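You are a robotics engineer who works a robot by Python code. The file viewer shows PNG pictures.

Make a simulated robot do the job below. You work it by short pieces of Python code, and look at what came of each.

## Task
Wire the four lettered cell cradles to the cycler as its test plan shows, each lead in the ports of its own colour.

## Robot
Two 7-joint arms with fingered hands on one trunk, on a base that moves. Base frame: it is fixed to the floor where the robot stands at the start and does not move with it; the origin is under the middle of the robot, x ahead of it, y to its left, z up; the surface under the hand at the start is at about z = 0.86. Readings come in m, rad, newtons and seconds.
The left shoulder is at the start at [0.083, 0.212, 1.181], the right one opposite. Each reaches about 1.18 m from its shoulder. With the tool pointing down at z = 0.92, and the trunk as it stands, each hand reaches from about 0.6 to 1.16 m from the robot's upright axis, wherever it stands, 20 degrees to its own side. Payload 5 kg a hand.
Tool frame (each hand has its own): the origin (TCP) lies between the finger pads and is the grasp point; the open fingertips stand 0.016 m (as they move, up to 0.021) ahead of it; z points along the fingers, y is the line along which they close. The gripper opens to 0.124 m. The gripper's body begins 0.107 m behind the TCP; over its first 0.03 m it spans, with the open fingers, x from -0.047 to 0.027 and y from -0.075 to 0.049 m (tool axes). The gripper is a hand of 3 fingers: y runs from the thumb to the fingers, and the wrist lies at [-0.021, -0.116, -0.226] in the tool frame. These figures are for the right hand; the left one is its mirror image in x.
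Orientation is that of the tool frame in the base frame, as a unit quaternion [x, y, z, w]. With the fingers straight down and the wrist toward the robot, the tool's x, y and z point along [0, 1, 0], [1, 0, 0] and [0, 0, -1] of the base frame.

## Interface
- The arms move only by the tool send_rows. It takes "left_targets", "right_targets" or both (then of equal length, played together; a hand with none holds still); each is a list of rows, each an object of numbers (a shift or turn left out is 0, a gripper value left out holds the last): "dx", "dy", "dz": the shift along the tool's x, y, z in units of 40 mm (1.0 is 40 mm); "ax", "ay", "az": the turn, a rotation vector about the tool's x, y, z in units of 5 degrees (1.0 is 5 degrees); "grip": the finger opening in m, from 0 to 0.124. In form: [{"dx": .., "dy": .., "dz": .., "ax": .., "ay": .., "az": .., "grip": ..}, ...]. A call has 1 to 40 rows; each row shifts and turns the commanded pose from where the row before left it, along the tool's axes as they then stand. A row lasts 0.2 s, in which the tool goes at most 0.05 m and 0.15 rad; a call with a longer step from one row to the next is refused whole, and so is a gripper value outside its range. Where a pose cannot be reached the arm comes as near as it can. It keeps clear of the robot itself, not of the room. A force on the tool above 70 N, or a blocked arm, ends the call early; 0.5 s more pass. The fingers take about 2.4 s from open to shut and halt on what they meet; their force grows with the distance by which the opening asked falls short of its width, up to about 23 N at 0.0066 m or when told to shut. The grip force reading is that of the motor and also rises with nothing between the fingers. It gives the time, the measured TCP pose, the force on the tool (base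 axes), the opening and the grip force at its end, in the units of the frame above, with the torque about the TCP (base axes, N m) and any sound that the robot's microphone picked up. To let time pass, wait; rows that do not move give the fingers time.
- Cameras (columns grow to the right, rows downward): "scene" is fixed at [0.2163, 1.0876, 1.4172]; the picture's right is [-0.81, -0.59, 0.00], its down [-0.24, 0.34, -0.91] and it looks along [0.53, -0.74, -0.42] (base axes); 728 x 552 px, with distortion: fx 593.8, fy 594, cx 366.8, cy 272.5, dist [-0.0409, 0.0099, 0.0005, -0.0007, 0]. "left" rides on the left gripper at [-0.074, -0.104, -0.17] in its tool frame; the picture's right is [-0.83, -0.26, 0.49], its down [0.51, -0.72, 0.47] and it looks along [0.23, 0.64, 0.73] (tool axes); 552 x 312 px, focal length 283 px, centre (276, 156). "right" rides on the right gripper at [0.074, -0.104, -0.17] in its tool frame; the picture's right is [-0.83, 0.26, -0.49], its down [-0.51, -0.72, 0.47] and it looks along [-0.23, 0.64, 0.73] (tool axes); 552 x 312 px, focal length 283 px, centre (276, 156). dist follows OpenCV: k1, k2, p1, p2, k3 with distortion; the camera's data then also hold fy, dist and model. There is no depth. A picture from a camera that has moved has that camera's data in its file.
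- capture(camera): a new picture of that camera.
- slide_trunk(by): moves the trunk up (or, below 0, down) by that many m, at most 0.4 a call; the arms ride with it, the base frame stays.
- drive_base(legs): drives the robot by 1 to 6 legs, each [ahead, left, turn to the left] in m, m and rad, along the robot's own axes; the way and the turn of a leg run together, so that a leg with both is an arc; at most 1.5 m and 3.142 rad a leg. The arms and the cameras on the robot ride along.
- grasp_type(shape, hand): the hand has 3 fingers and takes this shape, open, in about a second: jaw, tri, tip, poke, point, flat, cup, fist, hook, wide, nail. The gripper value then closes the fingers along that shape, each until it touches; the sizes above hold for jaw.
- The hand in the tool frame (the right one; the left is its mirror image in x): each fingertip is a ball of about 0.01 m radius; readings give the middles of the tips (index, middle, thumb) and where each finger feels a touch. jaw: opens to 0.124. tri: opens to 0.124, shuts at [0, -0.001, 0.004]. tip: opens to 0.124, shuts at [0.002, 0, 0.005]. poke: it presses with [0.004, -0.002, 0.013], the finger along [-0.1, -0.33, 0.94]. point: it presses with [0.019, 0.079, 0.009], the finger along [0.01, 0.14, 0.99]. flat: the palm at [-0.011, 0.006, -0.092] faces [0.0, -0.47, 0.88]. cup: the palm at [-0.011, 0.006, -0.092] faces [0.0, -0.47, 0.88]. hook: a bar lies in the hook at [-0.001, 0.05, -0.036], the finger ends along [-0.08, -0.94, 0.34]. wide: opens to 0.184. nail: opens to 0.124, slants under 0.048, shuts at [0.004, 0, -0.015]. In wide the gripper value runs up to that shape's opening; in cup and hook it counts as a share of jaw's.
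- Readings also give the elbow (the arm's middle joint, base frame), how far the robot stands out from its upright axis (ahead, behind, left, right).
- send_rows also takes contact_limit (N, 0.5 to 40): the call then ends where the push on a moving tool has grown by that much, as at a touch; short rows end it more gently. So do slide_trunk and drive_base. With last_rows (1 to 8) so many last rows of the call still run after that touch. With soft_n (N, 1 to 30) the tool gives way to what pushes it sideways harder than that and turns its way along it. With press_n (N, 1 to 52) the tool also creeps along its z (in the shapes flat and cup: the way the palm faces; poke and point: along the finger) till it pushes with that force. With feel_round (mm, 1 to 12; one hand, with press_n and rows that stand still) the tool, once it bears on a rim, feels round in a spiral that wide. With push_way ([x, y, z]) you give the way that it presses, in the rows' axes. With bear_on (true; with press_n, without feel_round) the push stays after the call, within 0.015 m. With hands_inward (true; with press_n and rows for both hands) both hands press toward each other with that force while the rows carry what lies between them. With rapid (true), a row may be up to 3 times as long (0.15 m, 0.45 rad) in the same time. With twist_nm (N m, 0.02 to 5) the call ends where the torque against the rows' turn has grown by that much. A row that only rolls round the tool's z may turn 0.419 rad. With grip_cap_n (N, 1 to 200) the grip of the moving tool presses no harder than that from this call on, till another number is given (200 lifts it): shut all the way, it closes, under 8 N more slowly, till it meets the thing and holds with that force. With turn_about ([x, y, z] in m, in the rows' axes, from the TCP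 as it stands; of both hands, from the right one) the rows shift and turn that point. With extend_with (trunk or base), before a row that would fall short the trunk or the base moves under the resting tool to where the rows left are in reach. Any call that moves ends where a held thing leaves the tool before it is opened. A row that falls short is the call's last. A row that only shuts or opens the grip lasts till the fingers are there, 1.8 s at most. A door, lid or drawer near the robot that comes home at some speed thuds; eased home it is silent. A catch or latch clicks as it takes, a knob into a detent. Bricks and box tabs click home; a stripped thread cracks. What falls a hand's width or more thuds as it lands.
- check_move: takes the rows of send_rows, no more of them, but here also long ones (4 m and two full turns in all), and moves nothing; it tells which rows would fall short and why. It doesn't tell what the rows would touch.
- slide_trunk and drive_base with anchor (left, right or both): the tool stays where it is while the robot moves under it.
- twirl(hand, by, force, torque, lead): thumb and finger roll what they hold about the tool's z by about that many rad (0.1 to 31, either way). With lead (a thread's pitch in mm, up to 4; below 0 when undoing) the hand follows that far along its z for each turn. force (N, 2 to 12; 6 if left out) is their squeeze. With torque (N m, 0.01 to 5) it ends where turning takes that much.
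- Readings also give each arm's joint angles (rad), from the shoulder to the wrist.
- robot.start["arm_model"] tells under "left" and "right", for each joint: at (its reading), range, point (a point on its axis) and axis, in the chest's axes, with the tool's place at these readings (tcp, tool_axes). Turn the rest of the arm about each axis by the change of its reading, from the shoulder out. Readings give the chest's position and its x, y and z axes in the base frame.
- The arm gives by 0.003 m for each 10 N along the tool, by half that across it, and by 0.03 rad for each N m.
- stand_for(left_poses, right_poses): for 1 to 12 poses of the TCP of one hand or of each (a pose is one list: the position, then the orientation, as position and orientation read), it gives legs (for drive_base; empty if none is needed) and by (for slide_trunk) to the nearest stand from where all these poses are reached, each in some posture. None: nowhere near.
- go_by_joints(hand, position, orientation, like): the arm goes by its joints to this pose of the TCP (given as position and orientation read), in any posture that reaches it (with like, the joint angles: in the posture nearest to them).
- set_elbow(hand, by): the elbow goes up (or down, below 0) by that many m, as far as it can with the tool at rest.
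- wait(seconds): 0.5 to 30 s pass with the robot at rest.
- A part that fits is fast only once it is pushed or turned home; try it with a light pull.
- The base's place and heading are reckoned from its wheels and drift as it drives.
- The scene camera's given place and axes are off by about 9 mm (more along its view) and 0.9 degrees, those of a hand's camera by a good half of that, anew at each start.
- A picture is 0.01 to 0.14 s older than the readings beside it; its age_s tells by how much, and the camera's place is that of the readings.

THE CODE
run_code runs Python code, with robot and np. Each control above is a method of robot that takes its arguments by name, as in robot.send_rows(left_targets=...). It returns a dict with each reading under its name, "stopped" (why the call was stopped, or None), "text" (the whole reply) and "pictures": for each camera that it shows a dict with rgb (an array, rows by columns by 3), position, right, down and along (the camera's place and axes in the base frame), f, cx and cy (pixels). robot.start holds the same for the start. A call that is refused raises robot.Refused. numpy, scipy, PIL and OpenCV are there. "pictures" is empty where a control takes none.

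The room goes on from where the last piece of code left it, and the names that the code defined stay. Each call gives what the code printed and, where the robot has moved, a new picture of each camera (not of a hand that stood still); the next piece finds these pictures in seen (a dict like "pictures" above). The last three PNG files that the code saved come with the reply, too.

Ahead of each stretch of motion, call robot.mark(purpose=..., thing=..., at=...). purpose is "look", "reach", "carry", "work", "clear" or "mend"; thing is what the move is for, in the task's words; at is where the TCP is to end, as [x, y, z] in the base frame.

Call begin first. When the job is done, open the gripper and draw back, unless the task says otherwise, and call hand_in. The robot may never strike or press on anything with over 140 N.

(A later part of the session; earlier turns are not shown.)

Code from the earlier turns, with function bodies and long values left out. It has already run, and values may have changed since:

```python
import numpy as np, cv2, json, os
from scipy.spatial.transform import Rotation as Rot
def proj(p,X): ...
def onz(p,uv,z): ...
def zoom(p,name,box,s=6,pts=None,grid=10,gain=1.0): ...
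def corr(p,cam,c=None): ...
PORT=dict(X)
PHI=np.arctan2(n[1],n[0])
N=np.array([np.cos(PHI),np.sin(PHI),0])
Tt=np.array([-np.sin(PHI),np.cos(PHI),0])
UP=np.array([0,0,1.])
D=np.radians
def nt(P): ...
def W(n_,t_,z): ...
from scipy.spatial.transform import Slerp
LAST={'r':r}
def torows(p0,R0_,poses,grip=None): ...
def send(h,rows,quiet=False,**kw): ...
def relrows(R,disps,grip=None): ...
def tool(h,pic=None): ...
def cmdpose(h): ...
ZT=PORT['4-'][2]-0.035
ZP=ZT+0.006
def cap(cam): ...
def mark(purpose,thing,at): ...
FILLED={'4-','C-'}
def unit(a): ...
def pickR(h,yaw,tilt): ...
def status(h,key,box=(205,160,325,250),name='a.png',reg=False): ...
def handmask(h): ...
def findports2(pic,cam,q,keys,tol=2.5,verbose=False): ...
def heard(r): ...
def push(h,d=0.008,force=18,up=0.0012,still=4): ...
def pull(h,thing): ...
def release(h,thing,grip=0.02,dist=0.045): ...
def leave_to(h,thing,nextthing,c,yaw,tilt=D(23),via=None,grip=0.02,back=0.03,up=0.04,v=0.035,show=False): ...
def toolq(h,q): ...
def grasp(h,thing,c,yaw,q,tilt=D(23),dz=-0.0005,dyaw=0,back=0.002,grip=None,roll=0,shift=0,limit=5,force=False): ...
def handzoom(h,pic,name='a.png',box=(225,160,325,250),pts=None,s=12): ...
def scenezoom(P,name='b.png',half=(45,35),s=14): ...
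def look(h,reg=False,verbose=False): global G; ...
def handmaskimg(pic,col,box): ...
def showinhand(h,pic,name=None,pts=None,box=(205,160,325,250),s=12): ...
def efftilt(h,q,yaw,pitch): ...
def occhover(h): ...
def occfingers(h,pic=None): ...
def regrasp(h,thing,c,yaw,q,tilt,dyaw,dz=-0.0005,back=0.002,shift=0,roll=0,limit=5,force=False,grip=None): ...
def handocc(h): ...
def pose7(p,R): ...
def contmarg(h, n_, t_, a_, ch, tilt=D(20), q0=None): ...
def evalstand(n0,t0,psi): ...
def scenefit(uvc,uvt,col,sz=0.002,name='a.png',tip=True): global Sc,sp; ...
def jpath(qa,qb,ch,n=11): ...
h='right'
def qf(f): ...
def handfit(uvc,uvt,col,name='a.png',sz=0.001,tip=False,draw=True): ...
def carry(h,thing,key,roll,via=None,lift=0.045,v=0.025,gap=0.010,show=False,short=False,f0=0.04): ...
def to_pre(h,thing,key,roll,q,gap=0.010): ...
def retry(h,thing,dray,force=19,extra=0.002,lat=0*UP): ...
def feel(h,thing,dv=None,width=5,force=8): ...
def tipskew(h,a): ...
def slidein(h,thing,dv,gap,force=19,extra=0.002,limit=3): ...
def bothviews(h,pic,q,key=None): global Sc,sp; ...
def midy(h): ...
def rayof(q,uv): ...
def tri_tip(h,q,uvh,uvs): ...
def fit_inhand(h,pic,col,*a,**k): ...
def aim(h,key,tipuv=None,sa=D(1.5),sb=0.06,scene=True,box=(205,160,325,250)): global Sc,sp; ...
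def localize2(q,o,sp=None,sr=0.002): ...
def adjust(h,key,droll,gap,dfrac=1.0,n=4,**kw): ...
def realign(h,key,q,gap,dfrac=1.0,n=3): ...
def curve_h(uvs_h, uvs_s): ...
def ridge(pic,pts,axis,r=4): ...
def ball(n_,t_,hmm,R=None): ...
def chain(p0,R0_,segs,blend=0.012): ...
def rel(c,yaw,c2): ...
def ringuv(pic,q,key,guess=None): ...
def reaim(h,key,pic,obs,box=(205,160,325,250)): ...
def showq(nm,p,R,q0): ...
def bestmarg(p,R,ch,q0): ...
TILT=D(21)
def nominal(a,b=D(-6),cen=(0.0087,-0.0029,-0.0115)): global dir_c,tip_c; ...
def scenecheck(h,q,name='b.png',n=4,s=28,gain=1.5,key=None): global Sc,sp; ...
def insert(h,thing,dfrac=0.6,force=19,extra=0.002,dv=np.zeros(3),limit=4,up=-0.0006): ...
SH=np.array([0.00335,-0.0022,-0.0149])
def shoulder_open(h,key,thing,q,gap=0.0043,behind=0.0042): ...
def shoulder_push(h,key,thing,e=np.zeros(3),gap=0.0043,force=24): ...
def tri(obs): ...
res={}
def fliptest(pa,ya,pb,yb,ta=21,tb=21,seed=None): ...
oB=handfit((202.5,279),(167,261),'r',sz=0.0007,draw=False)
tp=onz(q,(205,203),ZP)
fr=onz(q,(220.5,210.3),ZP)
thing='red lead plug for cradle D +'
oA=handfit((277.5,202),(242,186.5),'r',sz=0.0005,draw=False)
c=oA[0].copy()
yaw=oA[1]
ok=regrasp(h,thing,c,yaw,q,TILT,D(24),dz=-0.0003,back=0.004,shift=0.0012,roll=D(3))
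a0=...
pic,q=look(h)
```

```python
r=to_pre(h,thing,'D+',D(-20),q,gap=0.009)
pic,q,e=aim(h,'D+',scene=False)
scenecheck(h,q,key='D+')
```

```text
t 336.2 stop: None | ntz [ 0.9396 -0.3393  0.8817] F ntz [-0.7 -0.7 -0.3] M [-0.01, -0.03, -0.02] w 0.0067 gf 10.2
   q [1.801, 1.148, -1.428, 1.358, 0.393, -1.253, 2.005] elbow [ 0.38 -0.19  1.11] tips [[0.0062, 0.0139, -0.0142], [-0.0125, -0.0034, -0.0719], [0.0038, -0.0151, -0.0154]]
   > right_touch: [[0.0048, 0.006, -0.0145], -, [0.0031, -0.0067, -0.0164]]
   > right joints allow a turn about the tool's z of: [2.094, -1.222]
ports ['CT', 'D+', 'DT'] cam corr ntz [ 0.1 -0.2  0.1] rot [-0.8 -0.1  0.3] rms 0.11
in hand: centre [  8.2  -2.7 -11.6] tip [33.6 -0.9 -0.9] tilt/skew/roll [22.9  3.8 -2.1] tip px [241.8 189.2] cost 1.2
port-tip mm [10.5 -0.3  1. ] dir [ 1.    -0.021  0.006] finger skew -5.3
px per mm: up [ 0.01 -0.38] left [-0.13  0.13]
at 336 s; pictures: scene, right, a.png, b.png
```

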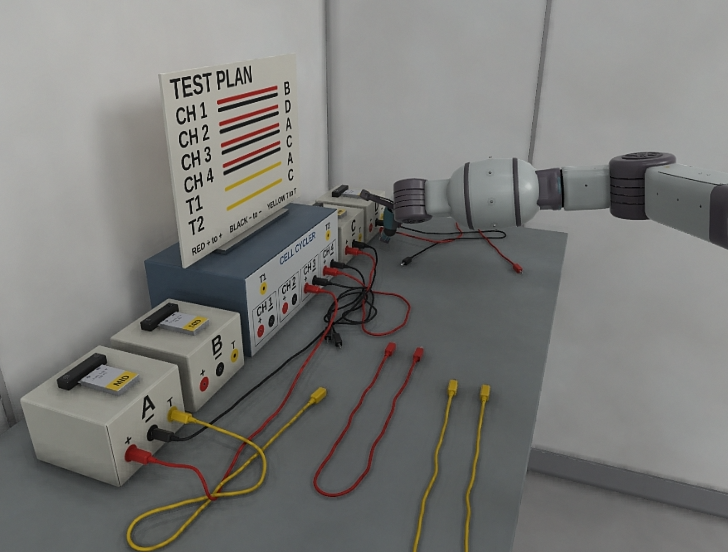

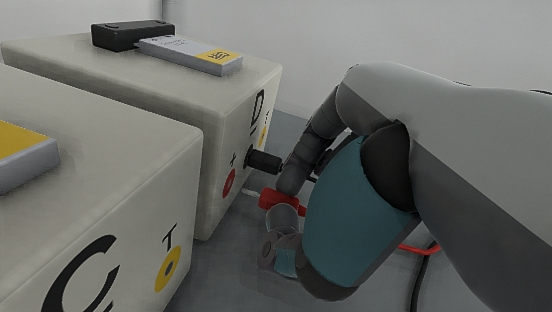

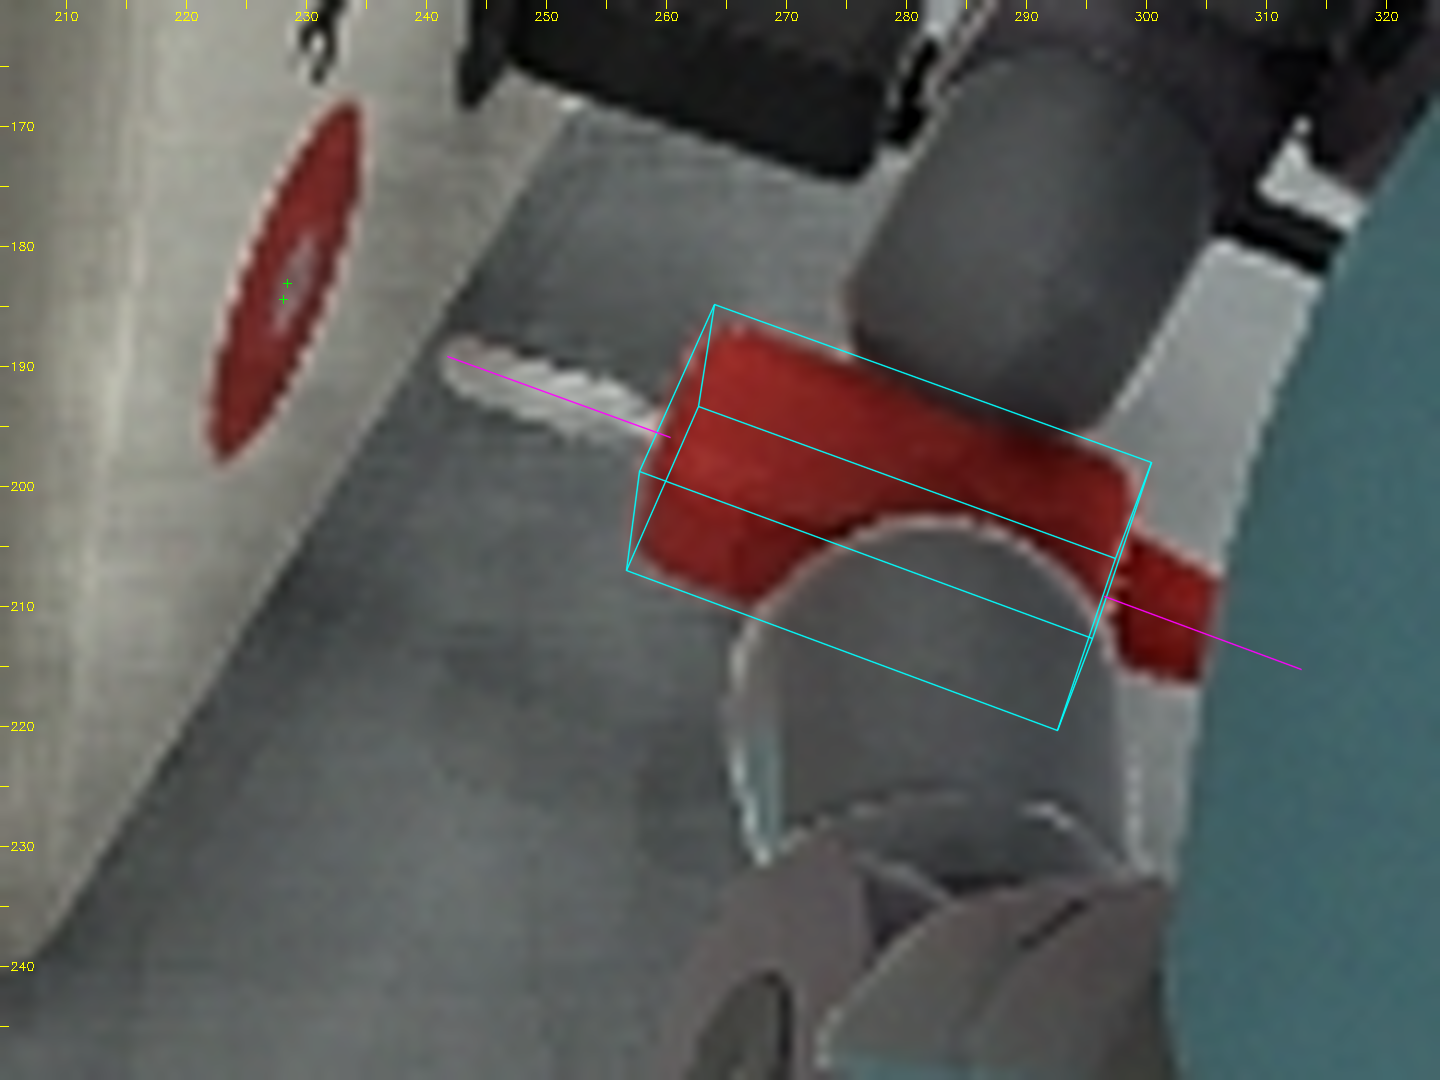

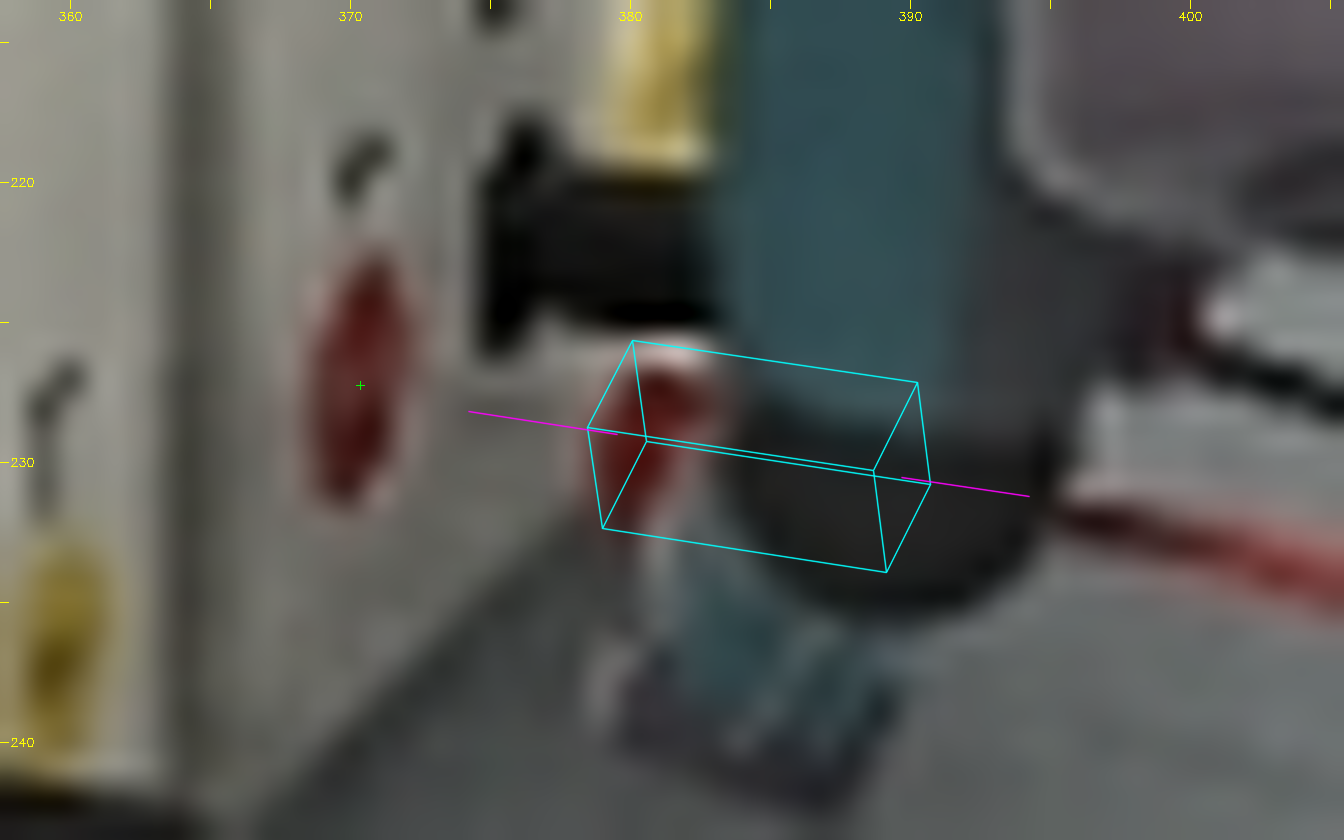

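```python
ok=insert(h,thing,dv=0.0003*Tt+0.0003*UP,dfrac=0.3,force=18,up=-0.0002); print(ok)
pic,q,tw=status(h,'D+')
```

```text
ports ['CT', 'DT'] cam corr ntz [1.  1.1 0.3] rot [-4.1  0.3  0.1] rms 0.29
slide in: stopped tip past port mm: reading [ 5.2 -0.   0.7] cmd [4.9 0.5 0.3] seen [6.1 1.1 1.8] F [ 1.4  0.  -1.4] []
push: F [-13.6   1.9  -0.3] last [-14.2   2.9  -0.9] moved mm [13.7 -1.1  0.2] w 0.0071 gf 22.9 None [] touch [[0.0023, 0.0047, -0.0099], None, [-0.0001, -0.0083, -0.0115]]
False
ports [] cam corr ntz [0. 0. 0.] rot [0. 0. 0.] rms None
tip-port mm [18.8 -0.7  1.1] dir [ 1.    -0.013  0.01 ]
at 340 s; pictures: scene, right, b.png, a.png
```

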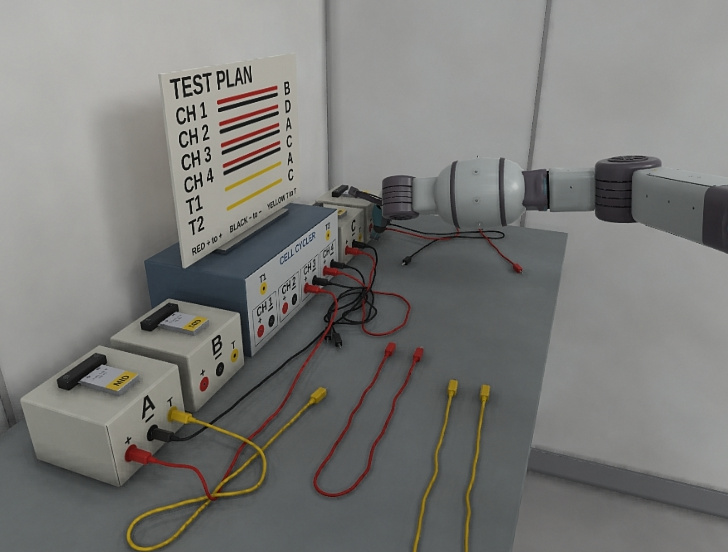

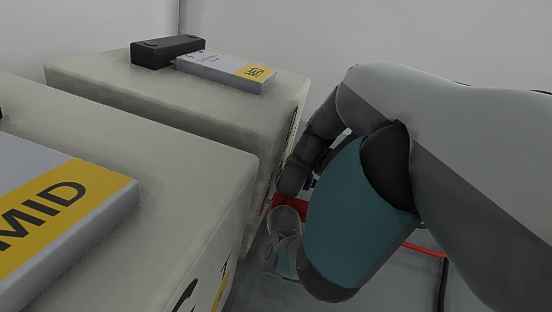

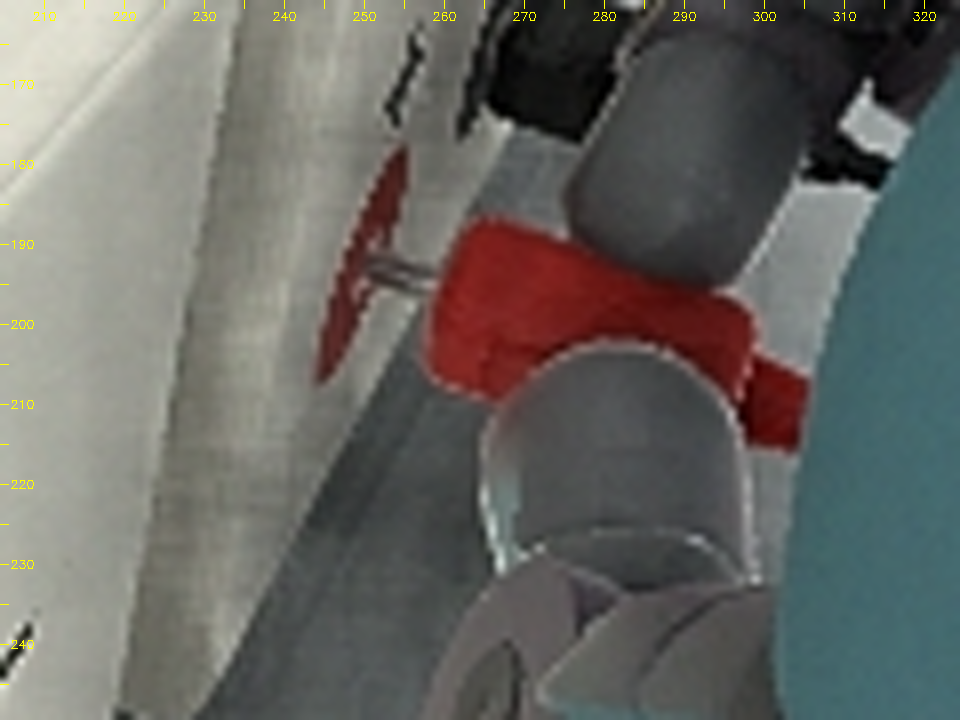

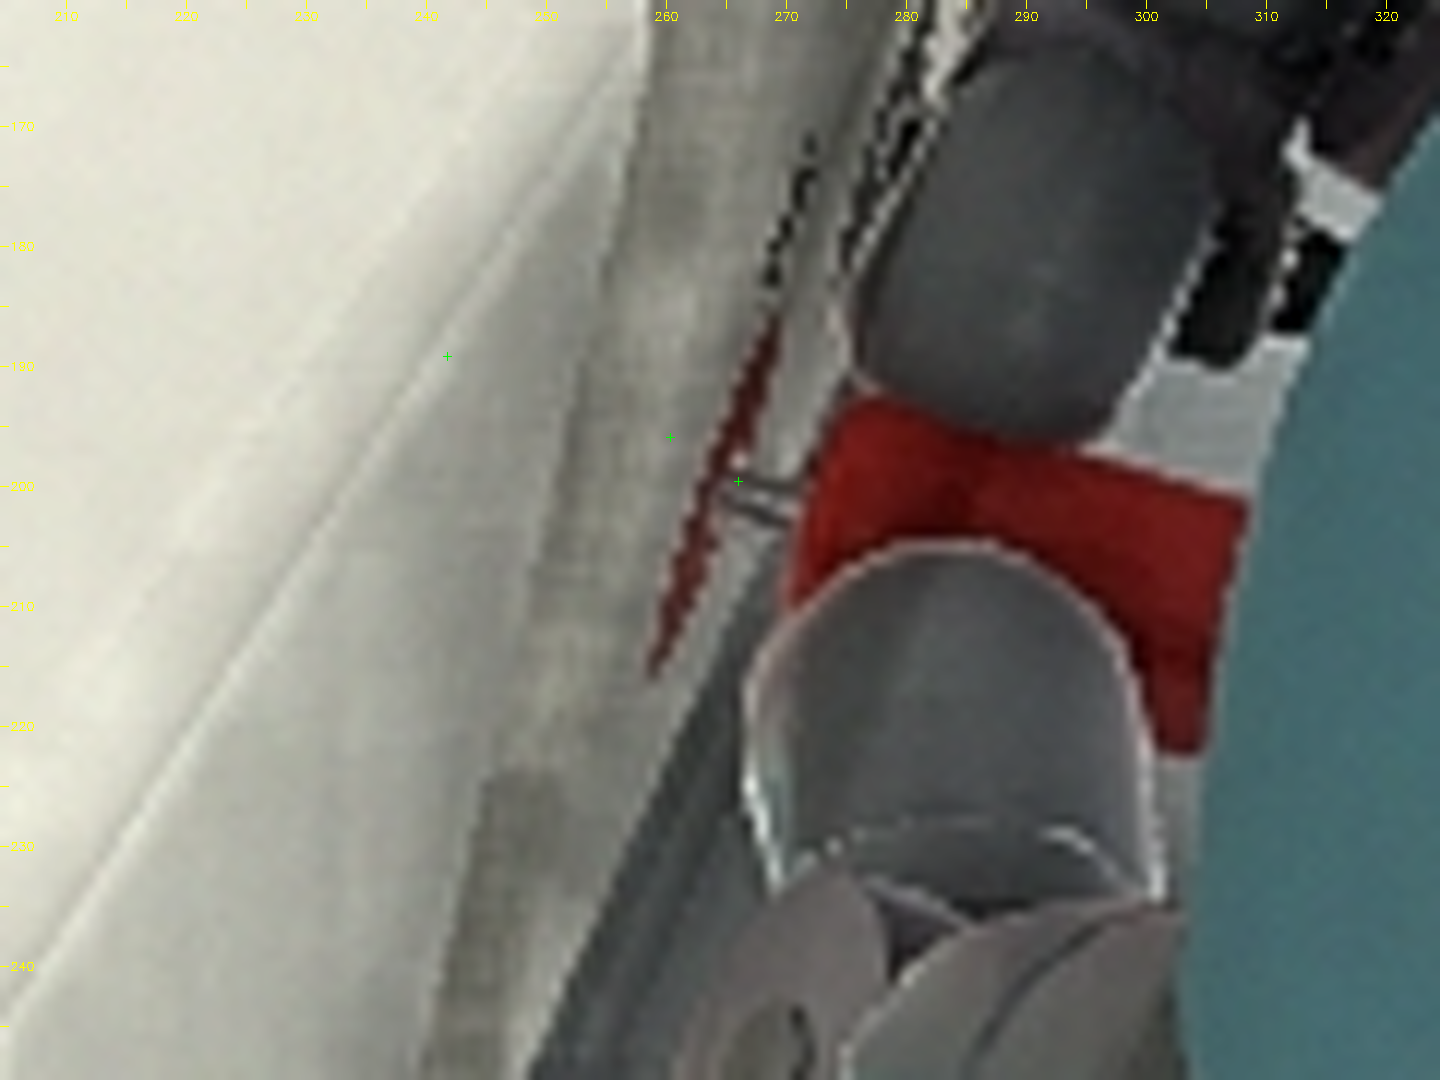

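```python
def shoulder_open(h,key,thing,q,gap=0.0043,behind=0.0042):
    pp,RR=toolq(h,q); pm,Rm_=tool(h); pc=cmdpose(h)[0]; f=nt(LAST['r'][h+'_force'])[0]
    load=(pc-pm) if f<-3 else np.zeros(3)
    s=RR@np.array([0.0027,0.039,0.0015]); s/=np.linalg.norm(s); s2=s-(s@N)*N; s2/=np.linalg.norm(s2)
    ax=np.cross(s,s2); R1=Rot.from_rotvec(ax).as_matrix()@RR
    tgt=PORT[key]-(gap+0.027+behind)*N-0.0008*UP-R1@SH
    un=-((load@N)+0.0005)*N if f<-3 else 0*N
    st=pp+load+un
    print('unload',(nt(un)*1000).round(1),'then',(nt(tgt-st)*1000).round(1),'turn',np.degrees(np.linalg.norm(ax)).round(1))
    mark('work',thing+', regrip behind its shoulders',tgt)
    S_=Slerp([0,1],Rot.from_matrix([RR,R1]))
    rows=(relrows(RR,[un/2,un/2,0*N]) if f<-3 else [])+[{'grip':0.018}]
    rows+=torows(st,RR,[(st+RR@SH+(tgt+R1@SH-st-RR@SH)*k-S_(k).as_matrix()@SH,S_(k).as_matrix()) for k in (0.25,0.5,0.75,1.0)])+[{}]
    r=send(h,rows,grip_cap_n=200,quiet=True)
    pic,q=look(h); pp,RR=toolq(h,q); e=tgt-pp
    print('left to go mm',(nt(e)*1000).round(1))
    zoom(pic,'b.png',(205,150,325,250),9,gain=1.7,grid=5,pts=proj(q,np.array([PORT[key],PORT[key]-gap*N,PORT[key]-(gap+0.027)*N])))
    return pic,q,e
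pic,q,e=shoulder_open(h,'D+',thing,q)
```

```text
unload [-5.1  0.  -0. ] then [-20.8  -1.   -2.6] turn 7.4
ports [] cam corr ntz [0. 0. 0.] rot [0. 0. 0.] rms None
left to go mm [-0.2  0.2 -0.4]
at 343 s; pictures: scene, right, b.png
```

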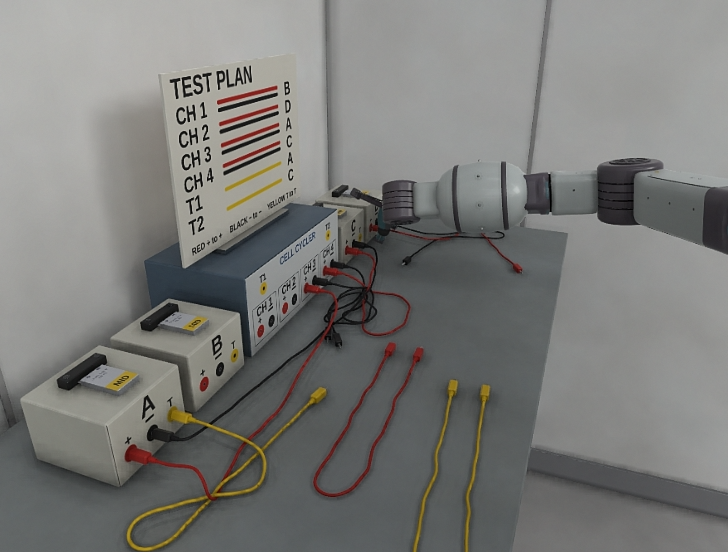

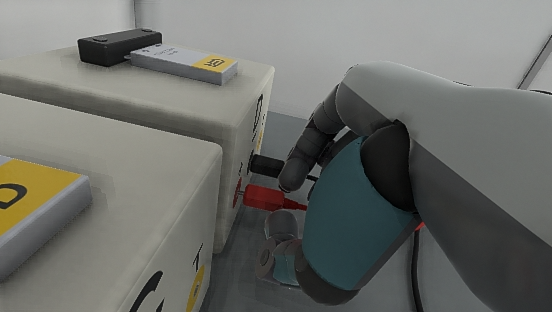

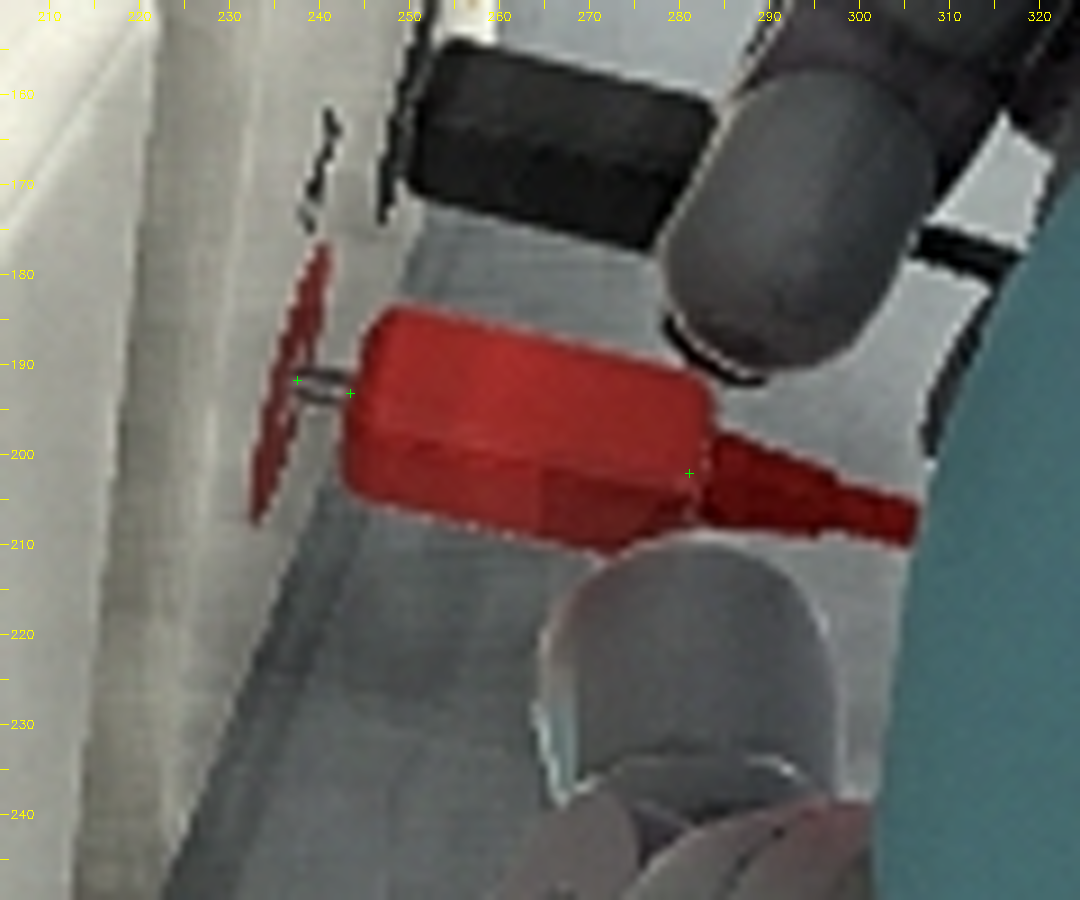

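```python
ok=shoulder_push(h,'D+',thing,e); print(ok)
pic,q=look(h)
zoom(pic,'b.png',(205,150,325,250),9,gain=1.7,grid=5,pts=proj(q,np.array([PORT['D+'],PORT['D+']-0.027*N])))
acc=np.mean([cap('scene')['rgb'].astype(float) for i in range(5)],0); sp=cap('scene'); Sc=corr(sp,'scene'); sp=dict(sp); sp['rgb']=acc.astype(np.uint8)
zoom(sp,'a.png',(295,280,375,370),14,gain=1.9,grid=5,pts=proj(Sc,np.array([res[k] for k in res])))
```

```text
closed w 0.0058 F [-0.2 -1.3  0.5] []
push: F [-21.    2.6   0.3] last [-21.5   3.9  -0.7] moved mm [ 5.7 -1.4  0.4] w 0.0068 gf 22.8 None [] touch [[0.0053, 0.0057, -0.0125], None, [0.0004, -0.0067, -0.0154]]
False
ports [] cam corr ntz [0. 0. 0.] rot [0. 0. 0.] rms None
at 346 s; pictures: scene, right, b.png, a.png
```

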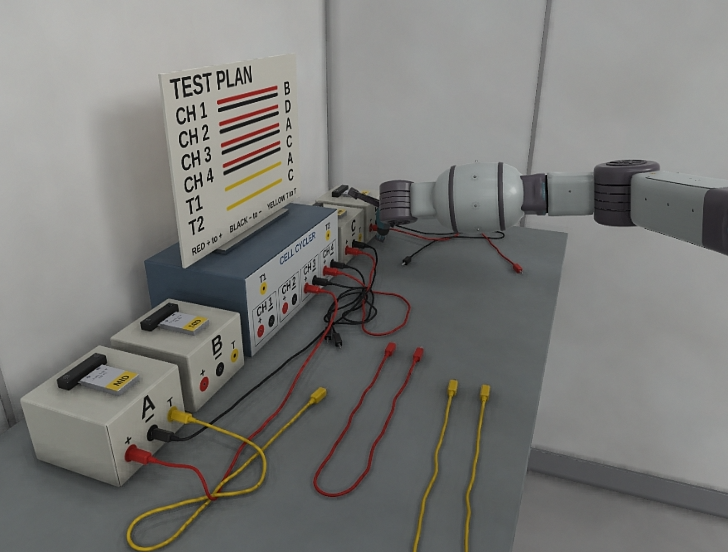

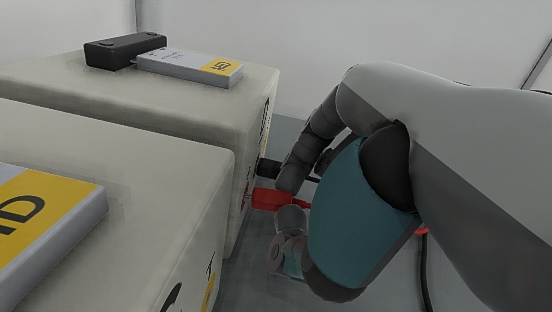

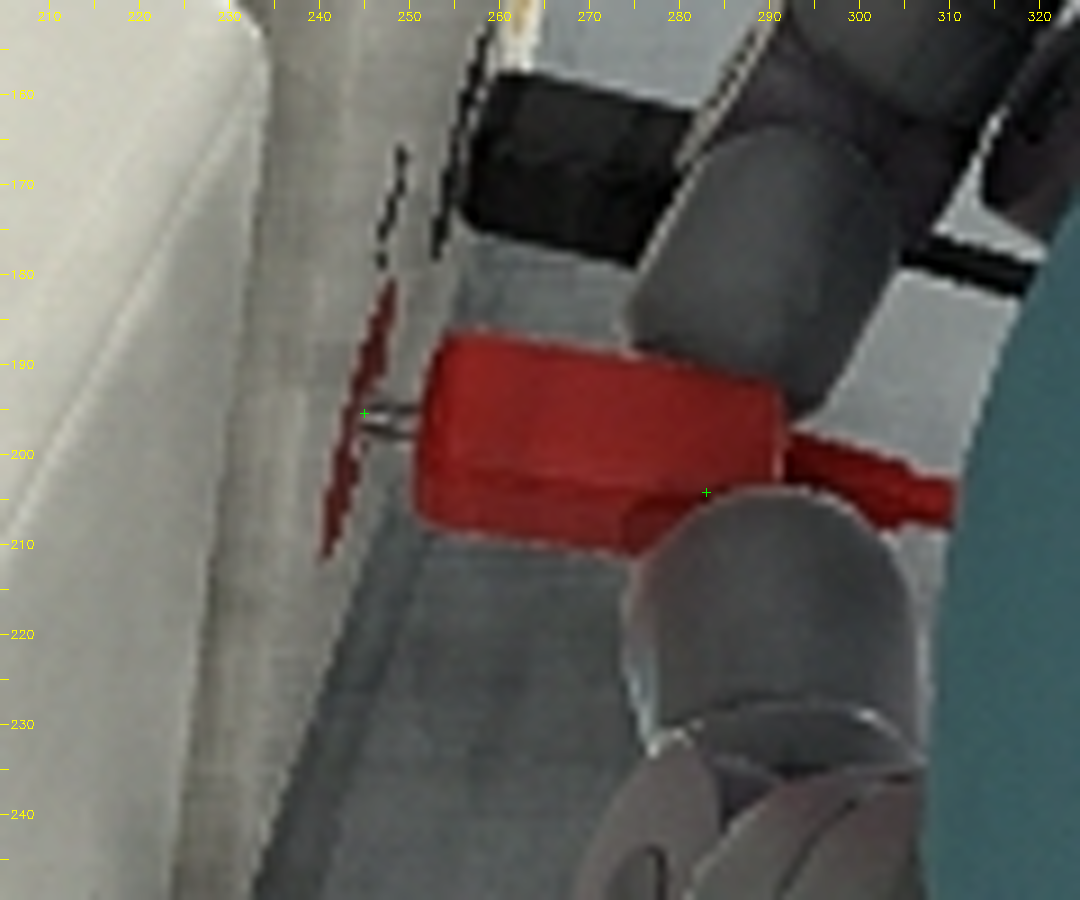

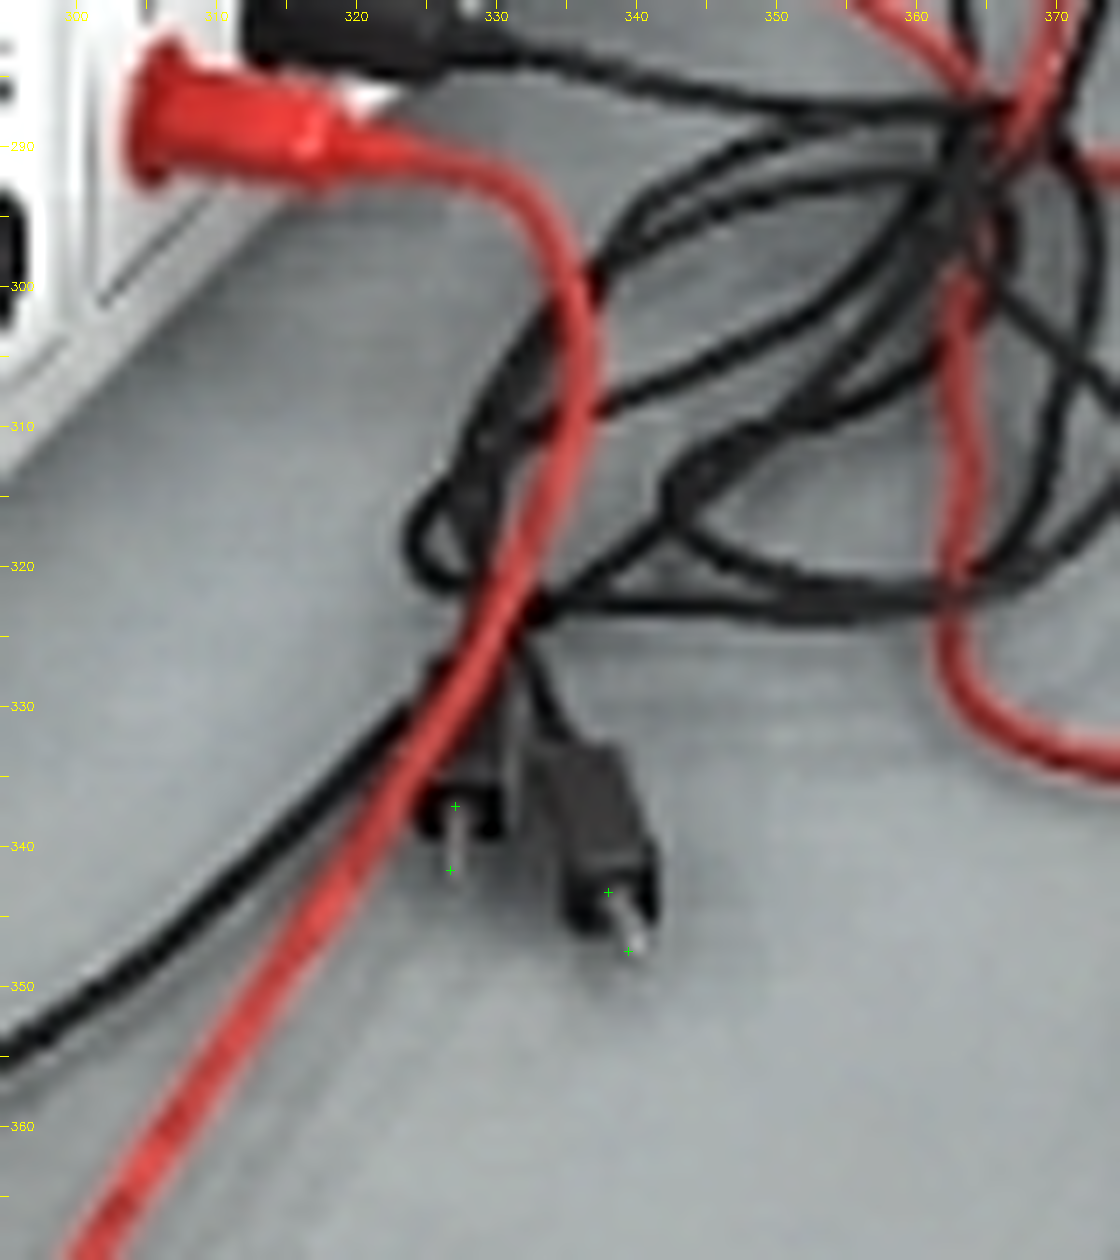

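```python
def push2(h,side,d=0.002,force=24,still=3):
    pp,RR=tool(h); sv=-side*RR[:,1]; sv=sv-(sv@N)*N
    r=send(h,relrows(RR,[sv/2,sv/2,d/2*N,d/2*N]+[0*UP]*still),press_n=force,push_way=[float(v) for v in RR.T@N],quiet=True)
    print('push: F',nt(r[h+'_mean force']).round(1),'last',nt(r[h+'_force']).round(1),'moved mm',(nt(tool(h)[0]-pp)*1000).round(1),'w',r[h+'_grip_width'],'gf',r[h+'_grasp_force'],r['stopped'],heard(r))
    return r
def pull2(h,thing,extra=0.004):
    pp,RR=tool(h); f=-nt(LAST['r'][h+'_force'])[0]; d=-(0.0002*max(f,0)+extra)*N
    mark('work',thing+', light pull',pp+d)
    r=send(h,relrows(RR,[d/2,d/2]+[0*UP]*3),press_n=4,push_way=[float(v) for v in RR.T@-N],quiet=True)
    print('pull: F',nt(r[h+'_mean force']).round(1),'last',nt(r[h+'_force']).round(1),'moved mm',(nt(tool(h)[0]-pp)*1000).round(1),'w',r[h+'_grip_width'],heard(r))
r=push2(h,0.0025)
if heard(r): pull2(h,thing); FILLED.add('D+')
pic,q=look(h)
zoom(pic,'b.png',(205,150,325,250),9,gain=1.7,grid=5,pts=proj(q,np.array([PORT['D+'],PORT['D+']-0.027*N])))
```

```text
push: F [-19.9   0.8   0.1] last [-21.9   1.2  -0.9] moved mm [ 5.2  0.6 -0.4] w 0.0069 gf 23.3 None ['heard: snap']
pull: F [10.5 -3.5  1. ] last [10.9 -2.1  0.8] moved mm [-5.7  5.6 -1.4] w 0.0054 []
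ports [] cam corr ntz [0. 0. 0.] rot [0. 0. 0.] rms None
at 348 s; pictures: scene, right, b.png
```

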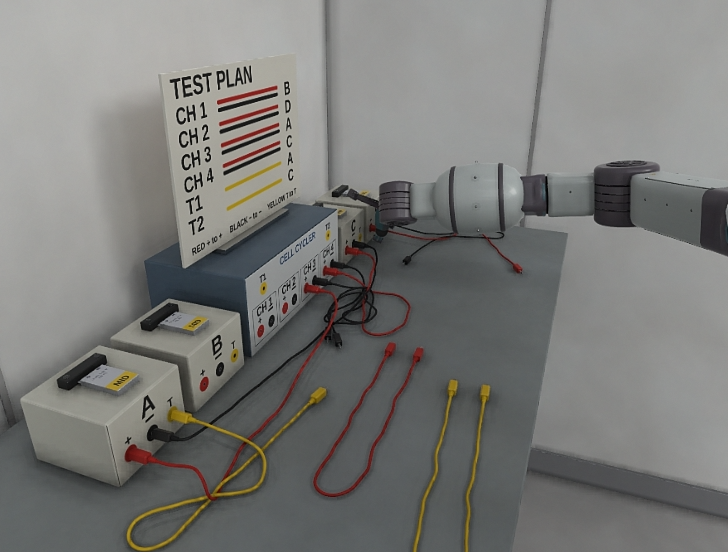

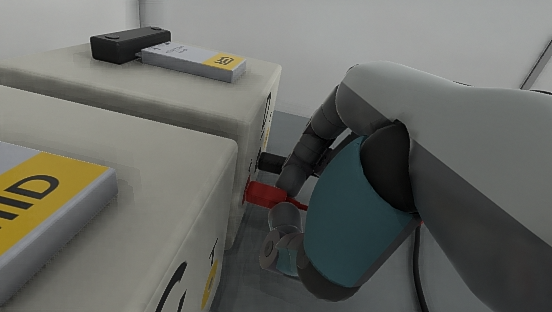

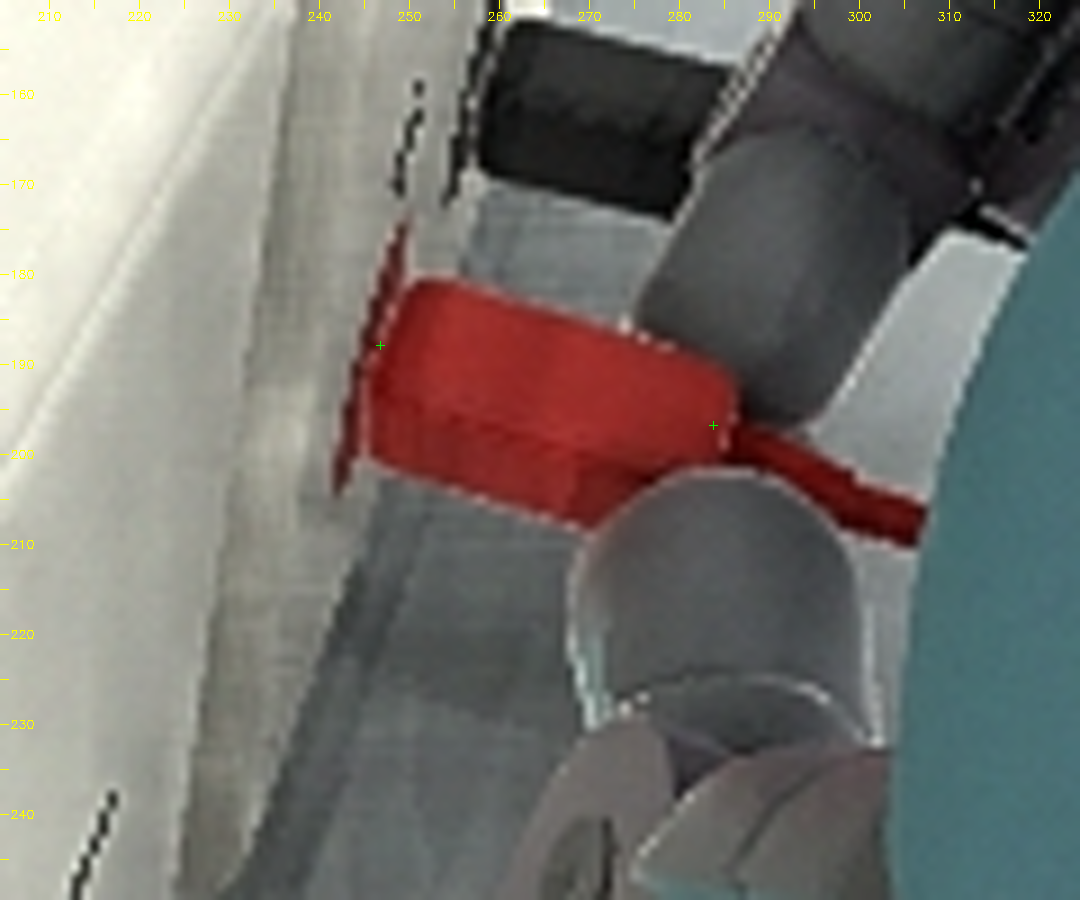

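```python
c=W(0.866,0.154,ZP); yaw=PHI+D(124); TILT=D(21)
R0_=cmdpose(h)[1]; Rg=pickR(h,yaw+D(5),TILT); S_=Slerp([0,1],Rot.from_matrix([R0_,Rg]))
r=leave_to(h,thing,'black lead for cradle B, outer plug',c+0.008*unit(yaw+np.pi/2),yaw+D(5),TILT,via=[(W(0.85,-0.2,0.965),S_(0.25).as_matrix()),(W(0.84,0.02,0.96),S_(0.75).as_matrix())],back=0.022,up=0.052,show=True)
pic,q=look(h)
uv=proj(q,np.array([res[k] for k in res])); print(uv)
zoom(pic,'a.png',(130,110,330,290),7,gain=1.8,pts=uv)
```

```text
0 [ 1.74  1.09 -1.33  1.31  0.35 -1.35  2.06] 0.0 0.0 elbow [ 0.41 -0.17  1.09]
4 [ 1.7   1.2  -1.22  1.53  0.37 -1.41  1.98] 0.0 0.0 elbow [ 0.37 -0.2   1.1 ]
8 [ 1.66  1.45 -1.16  1.92  0.57 -1.16  1.7 ] 0.0 0.0 elbow [ 0.26 -0.22  1.15]
12 [ 1.65  1.47 -1.13  1.96  0.93 -0.88  1.19] 0.0 0.0 elbow [ 0.25 -0.23  1.15]
16 [ 1.67  1.37 -1.1   1.9   1.45 -0.85  0.5 ] 0.0 0.0 elbow [ 0.3  -0.22  1.14]
20 [ 1.65  1.09 -1.08  1.67  1.76 -1.04 -0.05] 0.0 0.0 elbow [ 0.41 -0.17  1.08]
21 [ 1.64  1.06 -1.07  1.65  1.77 -1.06 -0.09] 0.0 0.0 elbow [ 0.42 -0.17  1.07]
t 354.2 stop: None | ntz [0.8756 0.1324 0.9041] F ntz [0.1 0.3 1.3] M [0.03, -0.02, 0.0] w 0.0205 gf 0.0
   q [1.815, 1.089, -1.316, 1.642, 1.862, -0.965, -0.117] elbow [ 0.41 -0.18  1.11] tips [[0.0054, 0.0194, -0.0143], [-0.0122, -0.0046, -0.057], [0.0014, -0.0213, -0.0171]]
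   > right joints allow a turn about the tool's z of: [3.491, -2.618]
ports ['B+', 'B-', 'BT', 'T1', '1+'] cam corr ntz [3.2 2.7 0.6] rot [-0.9 -0.4  0.6] rms 0.09
[[252.47   203.0641]
 [266.5714 209.8965]
 [217.9398 211.8617]
 [233.2485 216.1916]]
at 354 s; pictures: scene, right, a.png
```

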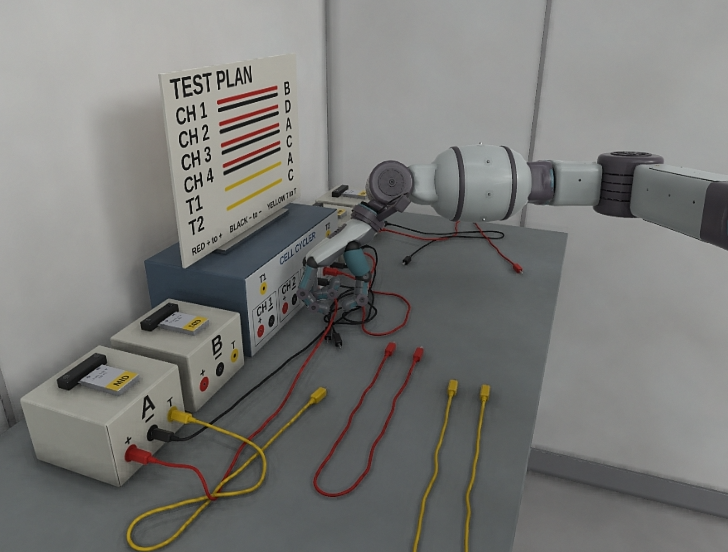

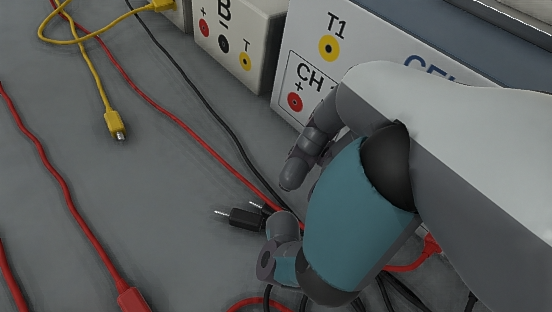

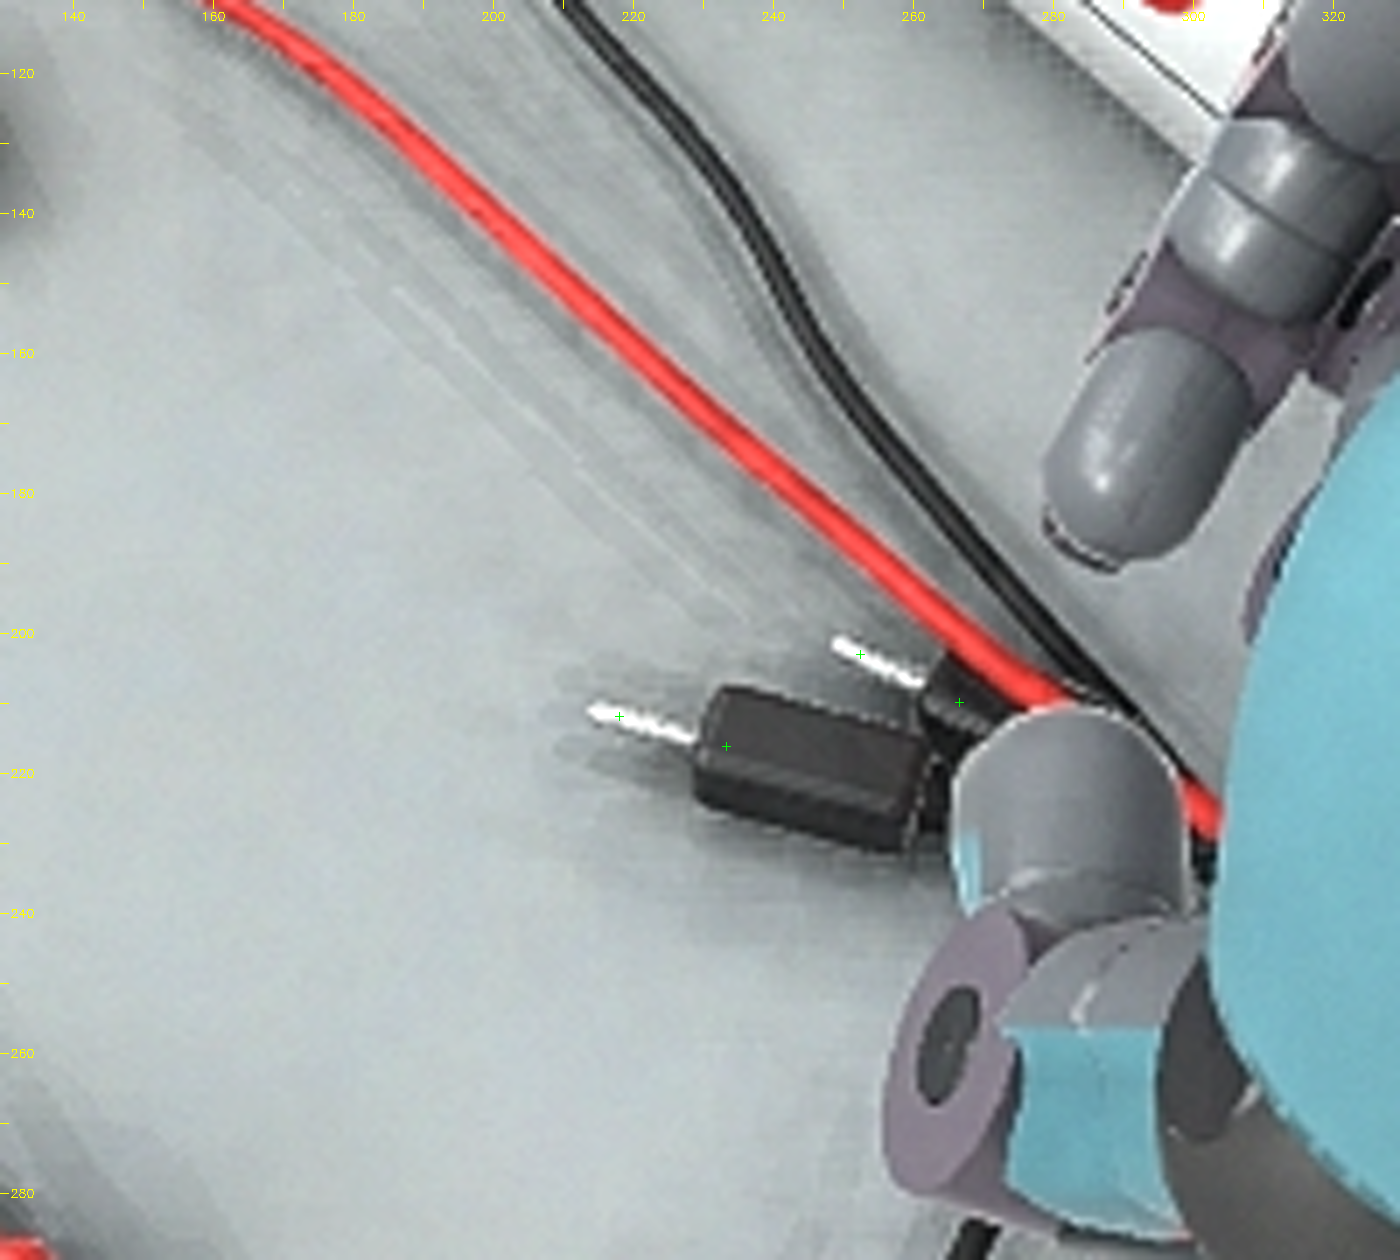

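```python
def curve3(q1,uvs,q2,curve,hr=(0.001,0.05)):
    cv=np.array(curve,float); dense=np.vstack([np.linspace(cv[i],cv[i+1],30) for i in range(len(cv)-1)]); out=[]
    for uv in uvs:
        best=min(((np.min(np.linalg.norm(dense-proj(q2,P)[0],axis=1)),tuple(P)) for P in [np.array(onz(q1,uv,ZT+z)).reshape(3) for z in np.arange(hr[0],hr[1],0.0005)]))
        P=np.array(best[1]); out.append(P); print(uv,nt(P)[:2].round(4),'h',round((P[2]-ZT)*1000,1),'miss',round(best[0],2))
    return np.array(out)
R1c=curve3(q,[(163,110),(175,119),(200,141),(230,169),(260,196),(280,209),(302,226)],Sc,[(335.5,305),(333,316),(330,324),(325,333),(320,341),(312,352),(305,361),(300,369),(290,383)])
print('K1'); K1c=curve3(q,[(210,110),(235,138),(250,165),(270,190),(284,207)],Sc,[(334,324),(322,332),(312,343),(298,355),(280,367)])
for nm,uv in {'q tip':(213.3,211),'q front':(229.5,215.2),'p tip':(248.3,201.2),'p front':(262.5,207.8)}.items():
    res[nm]=np.array(onz(q,uv,ZP)).reshape(3); print(nm,nt(res[nm]).round(4))
for k in 'pq':
    d=res[k+' tip']-res[k+' front']; print(k,'heading',np.degrees(np.arctan2(d@Tt,d@N)).round(1))
oQ=handfit((245,219.5),(213.3,211),'k',sz=0.0005,name='a.png',tip=True)
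```

```text
(163, 110) [0.8577 0.2655] h 49.5 miss 0.29
(175, 119) [0.8639 0.2586] h 41.0 miss 0.12
(200, 141) [0.8723 0.2335] h 29.5 miss 0.04
(230, 169) [0.8721 0.1896] h 36.0 miss 0.07
(260, 196) [0.8837 0.1617] h 18.0 miss 0.72
(280, 209) [0.8837 0.1391] h 28.5 miss 0.02
(302, 226) [0.8909 0.1188] h 21.5 miss 0.07
K1
(210, 110) [0.9129 0.2771] h 12.5 miss 0.2
(235, 138) [0.9169 0.2378] h 1.0 miss 0.72
(250, 165) [0.9057 0.1996] h 3.5 miss 0.08
(270, 190) [0.9017 0.1658] h 4.5 miss 0.05
(284, 207) [0.8973 0.1435] h 9.5 miss 0.12
q tip [0.8482 0.1794 0.8673]
q front [0.8565 0.1679 0.8673]
p tip [0.8776 0.1685 0.8673]
p front [0.8833 0.1558 0.8673]
p heading 114.1
q heading 125.7
plug ntz [0.8639 0.1557 0.8689] h mm 7.6 yaw/pitch/roll [124.2  -2.7   6.4] tip h 6.3 cost 38.0
at 354 s; pictures: a.png
```

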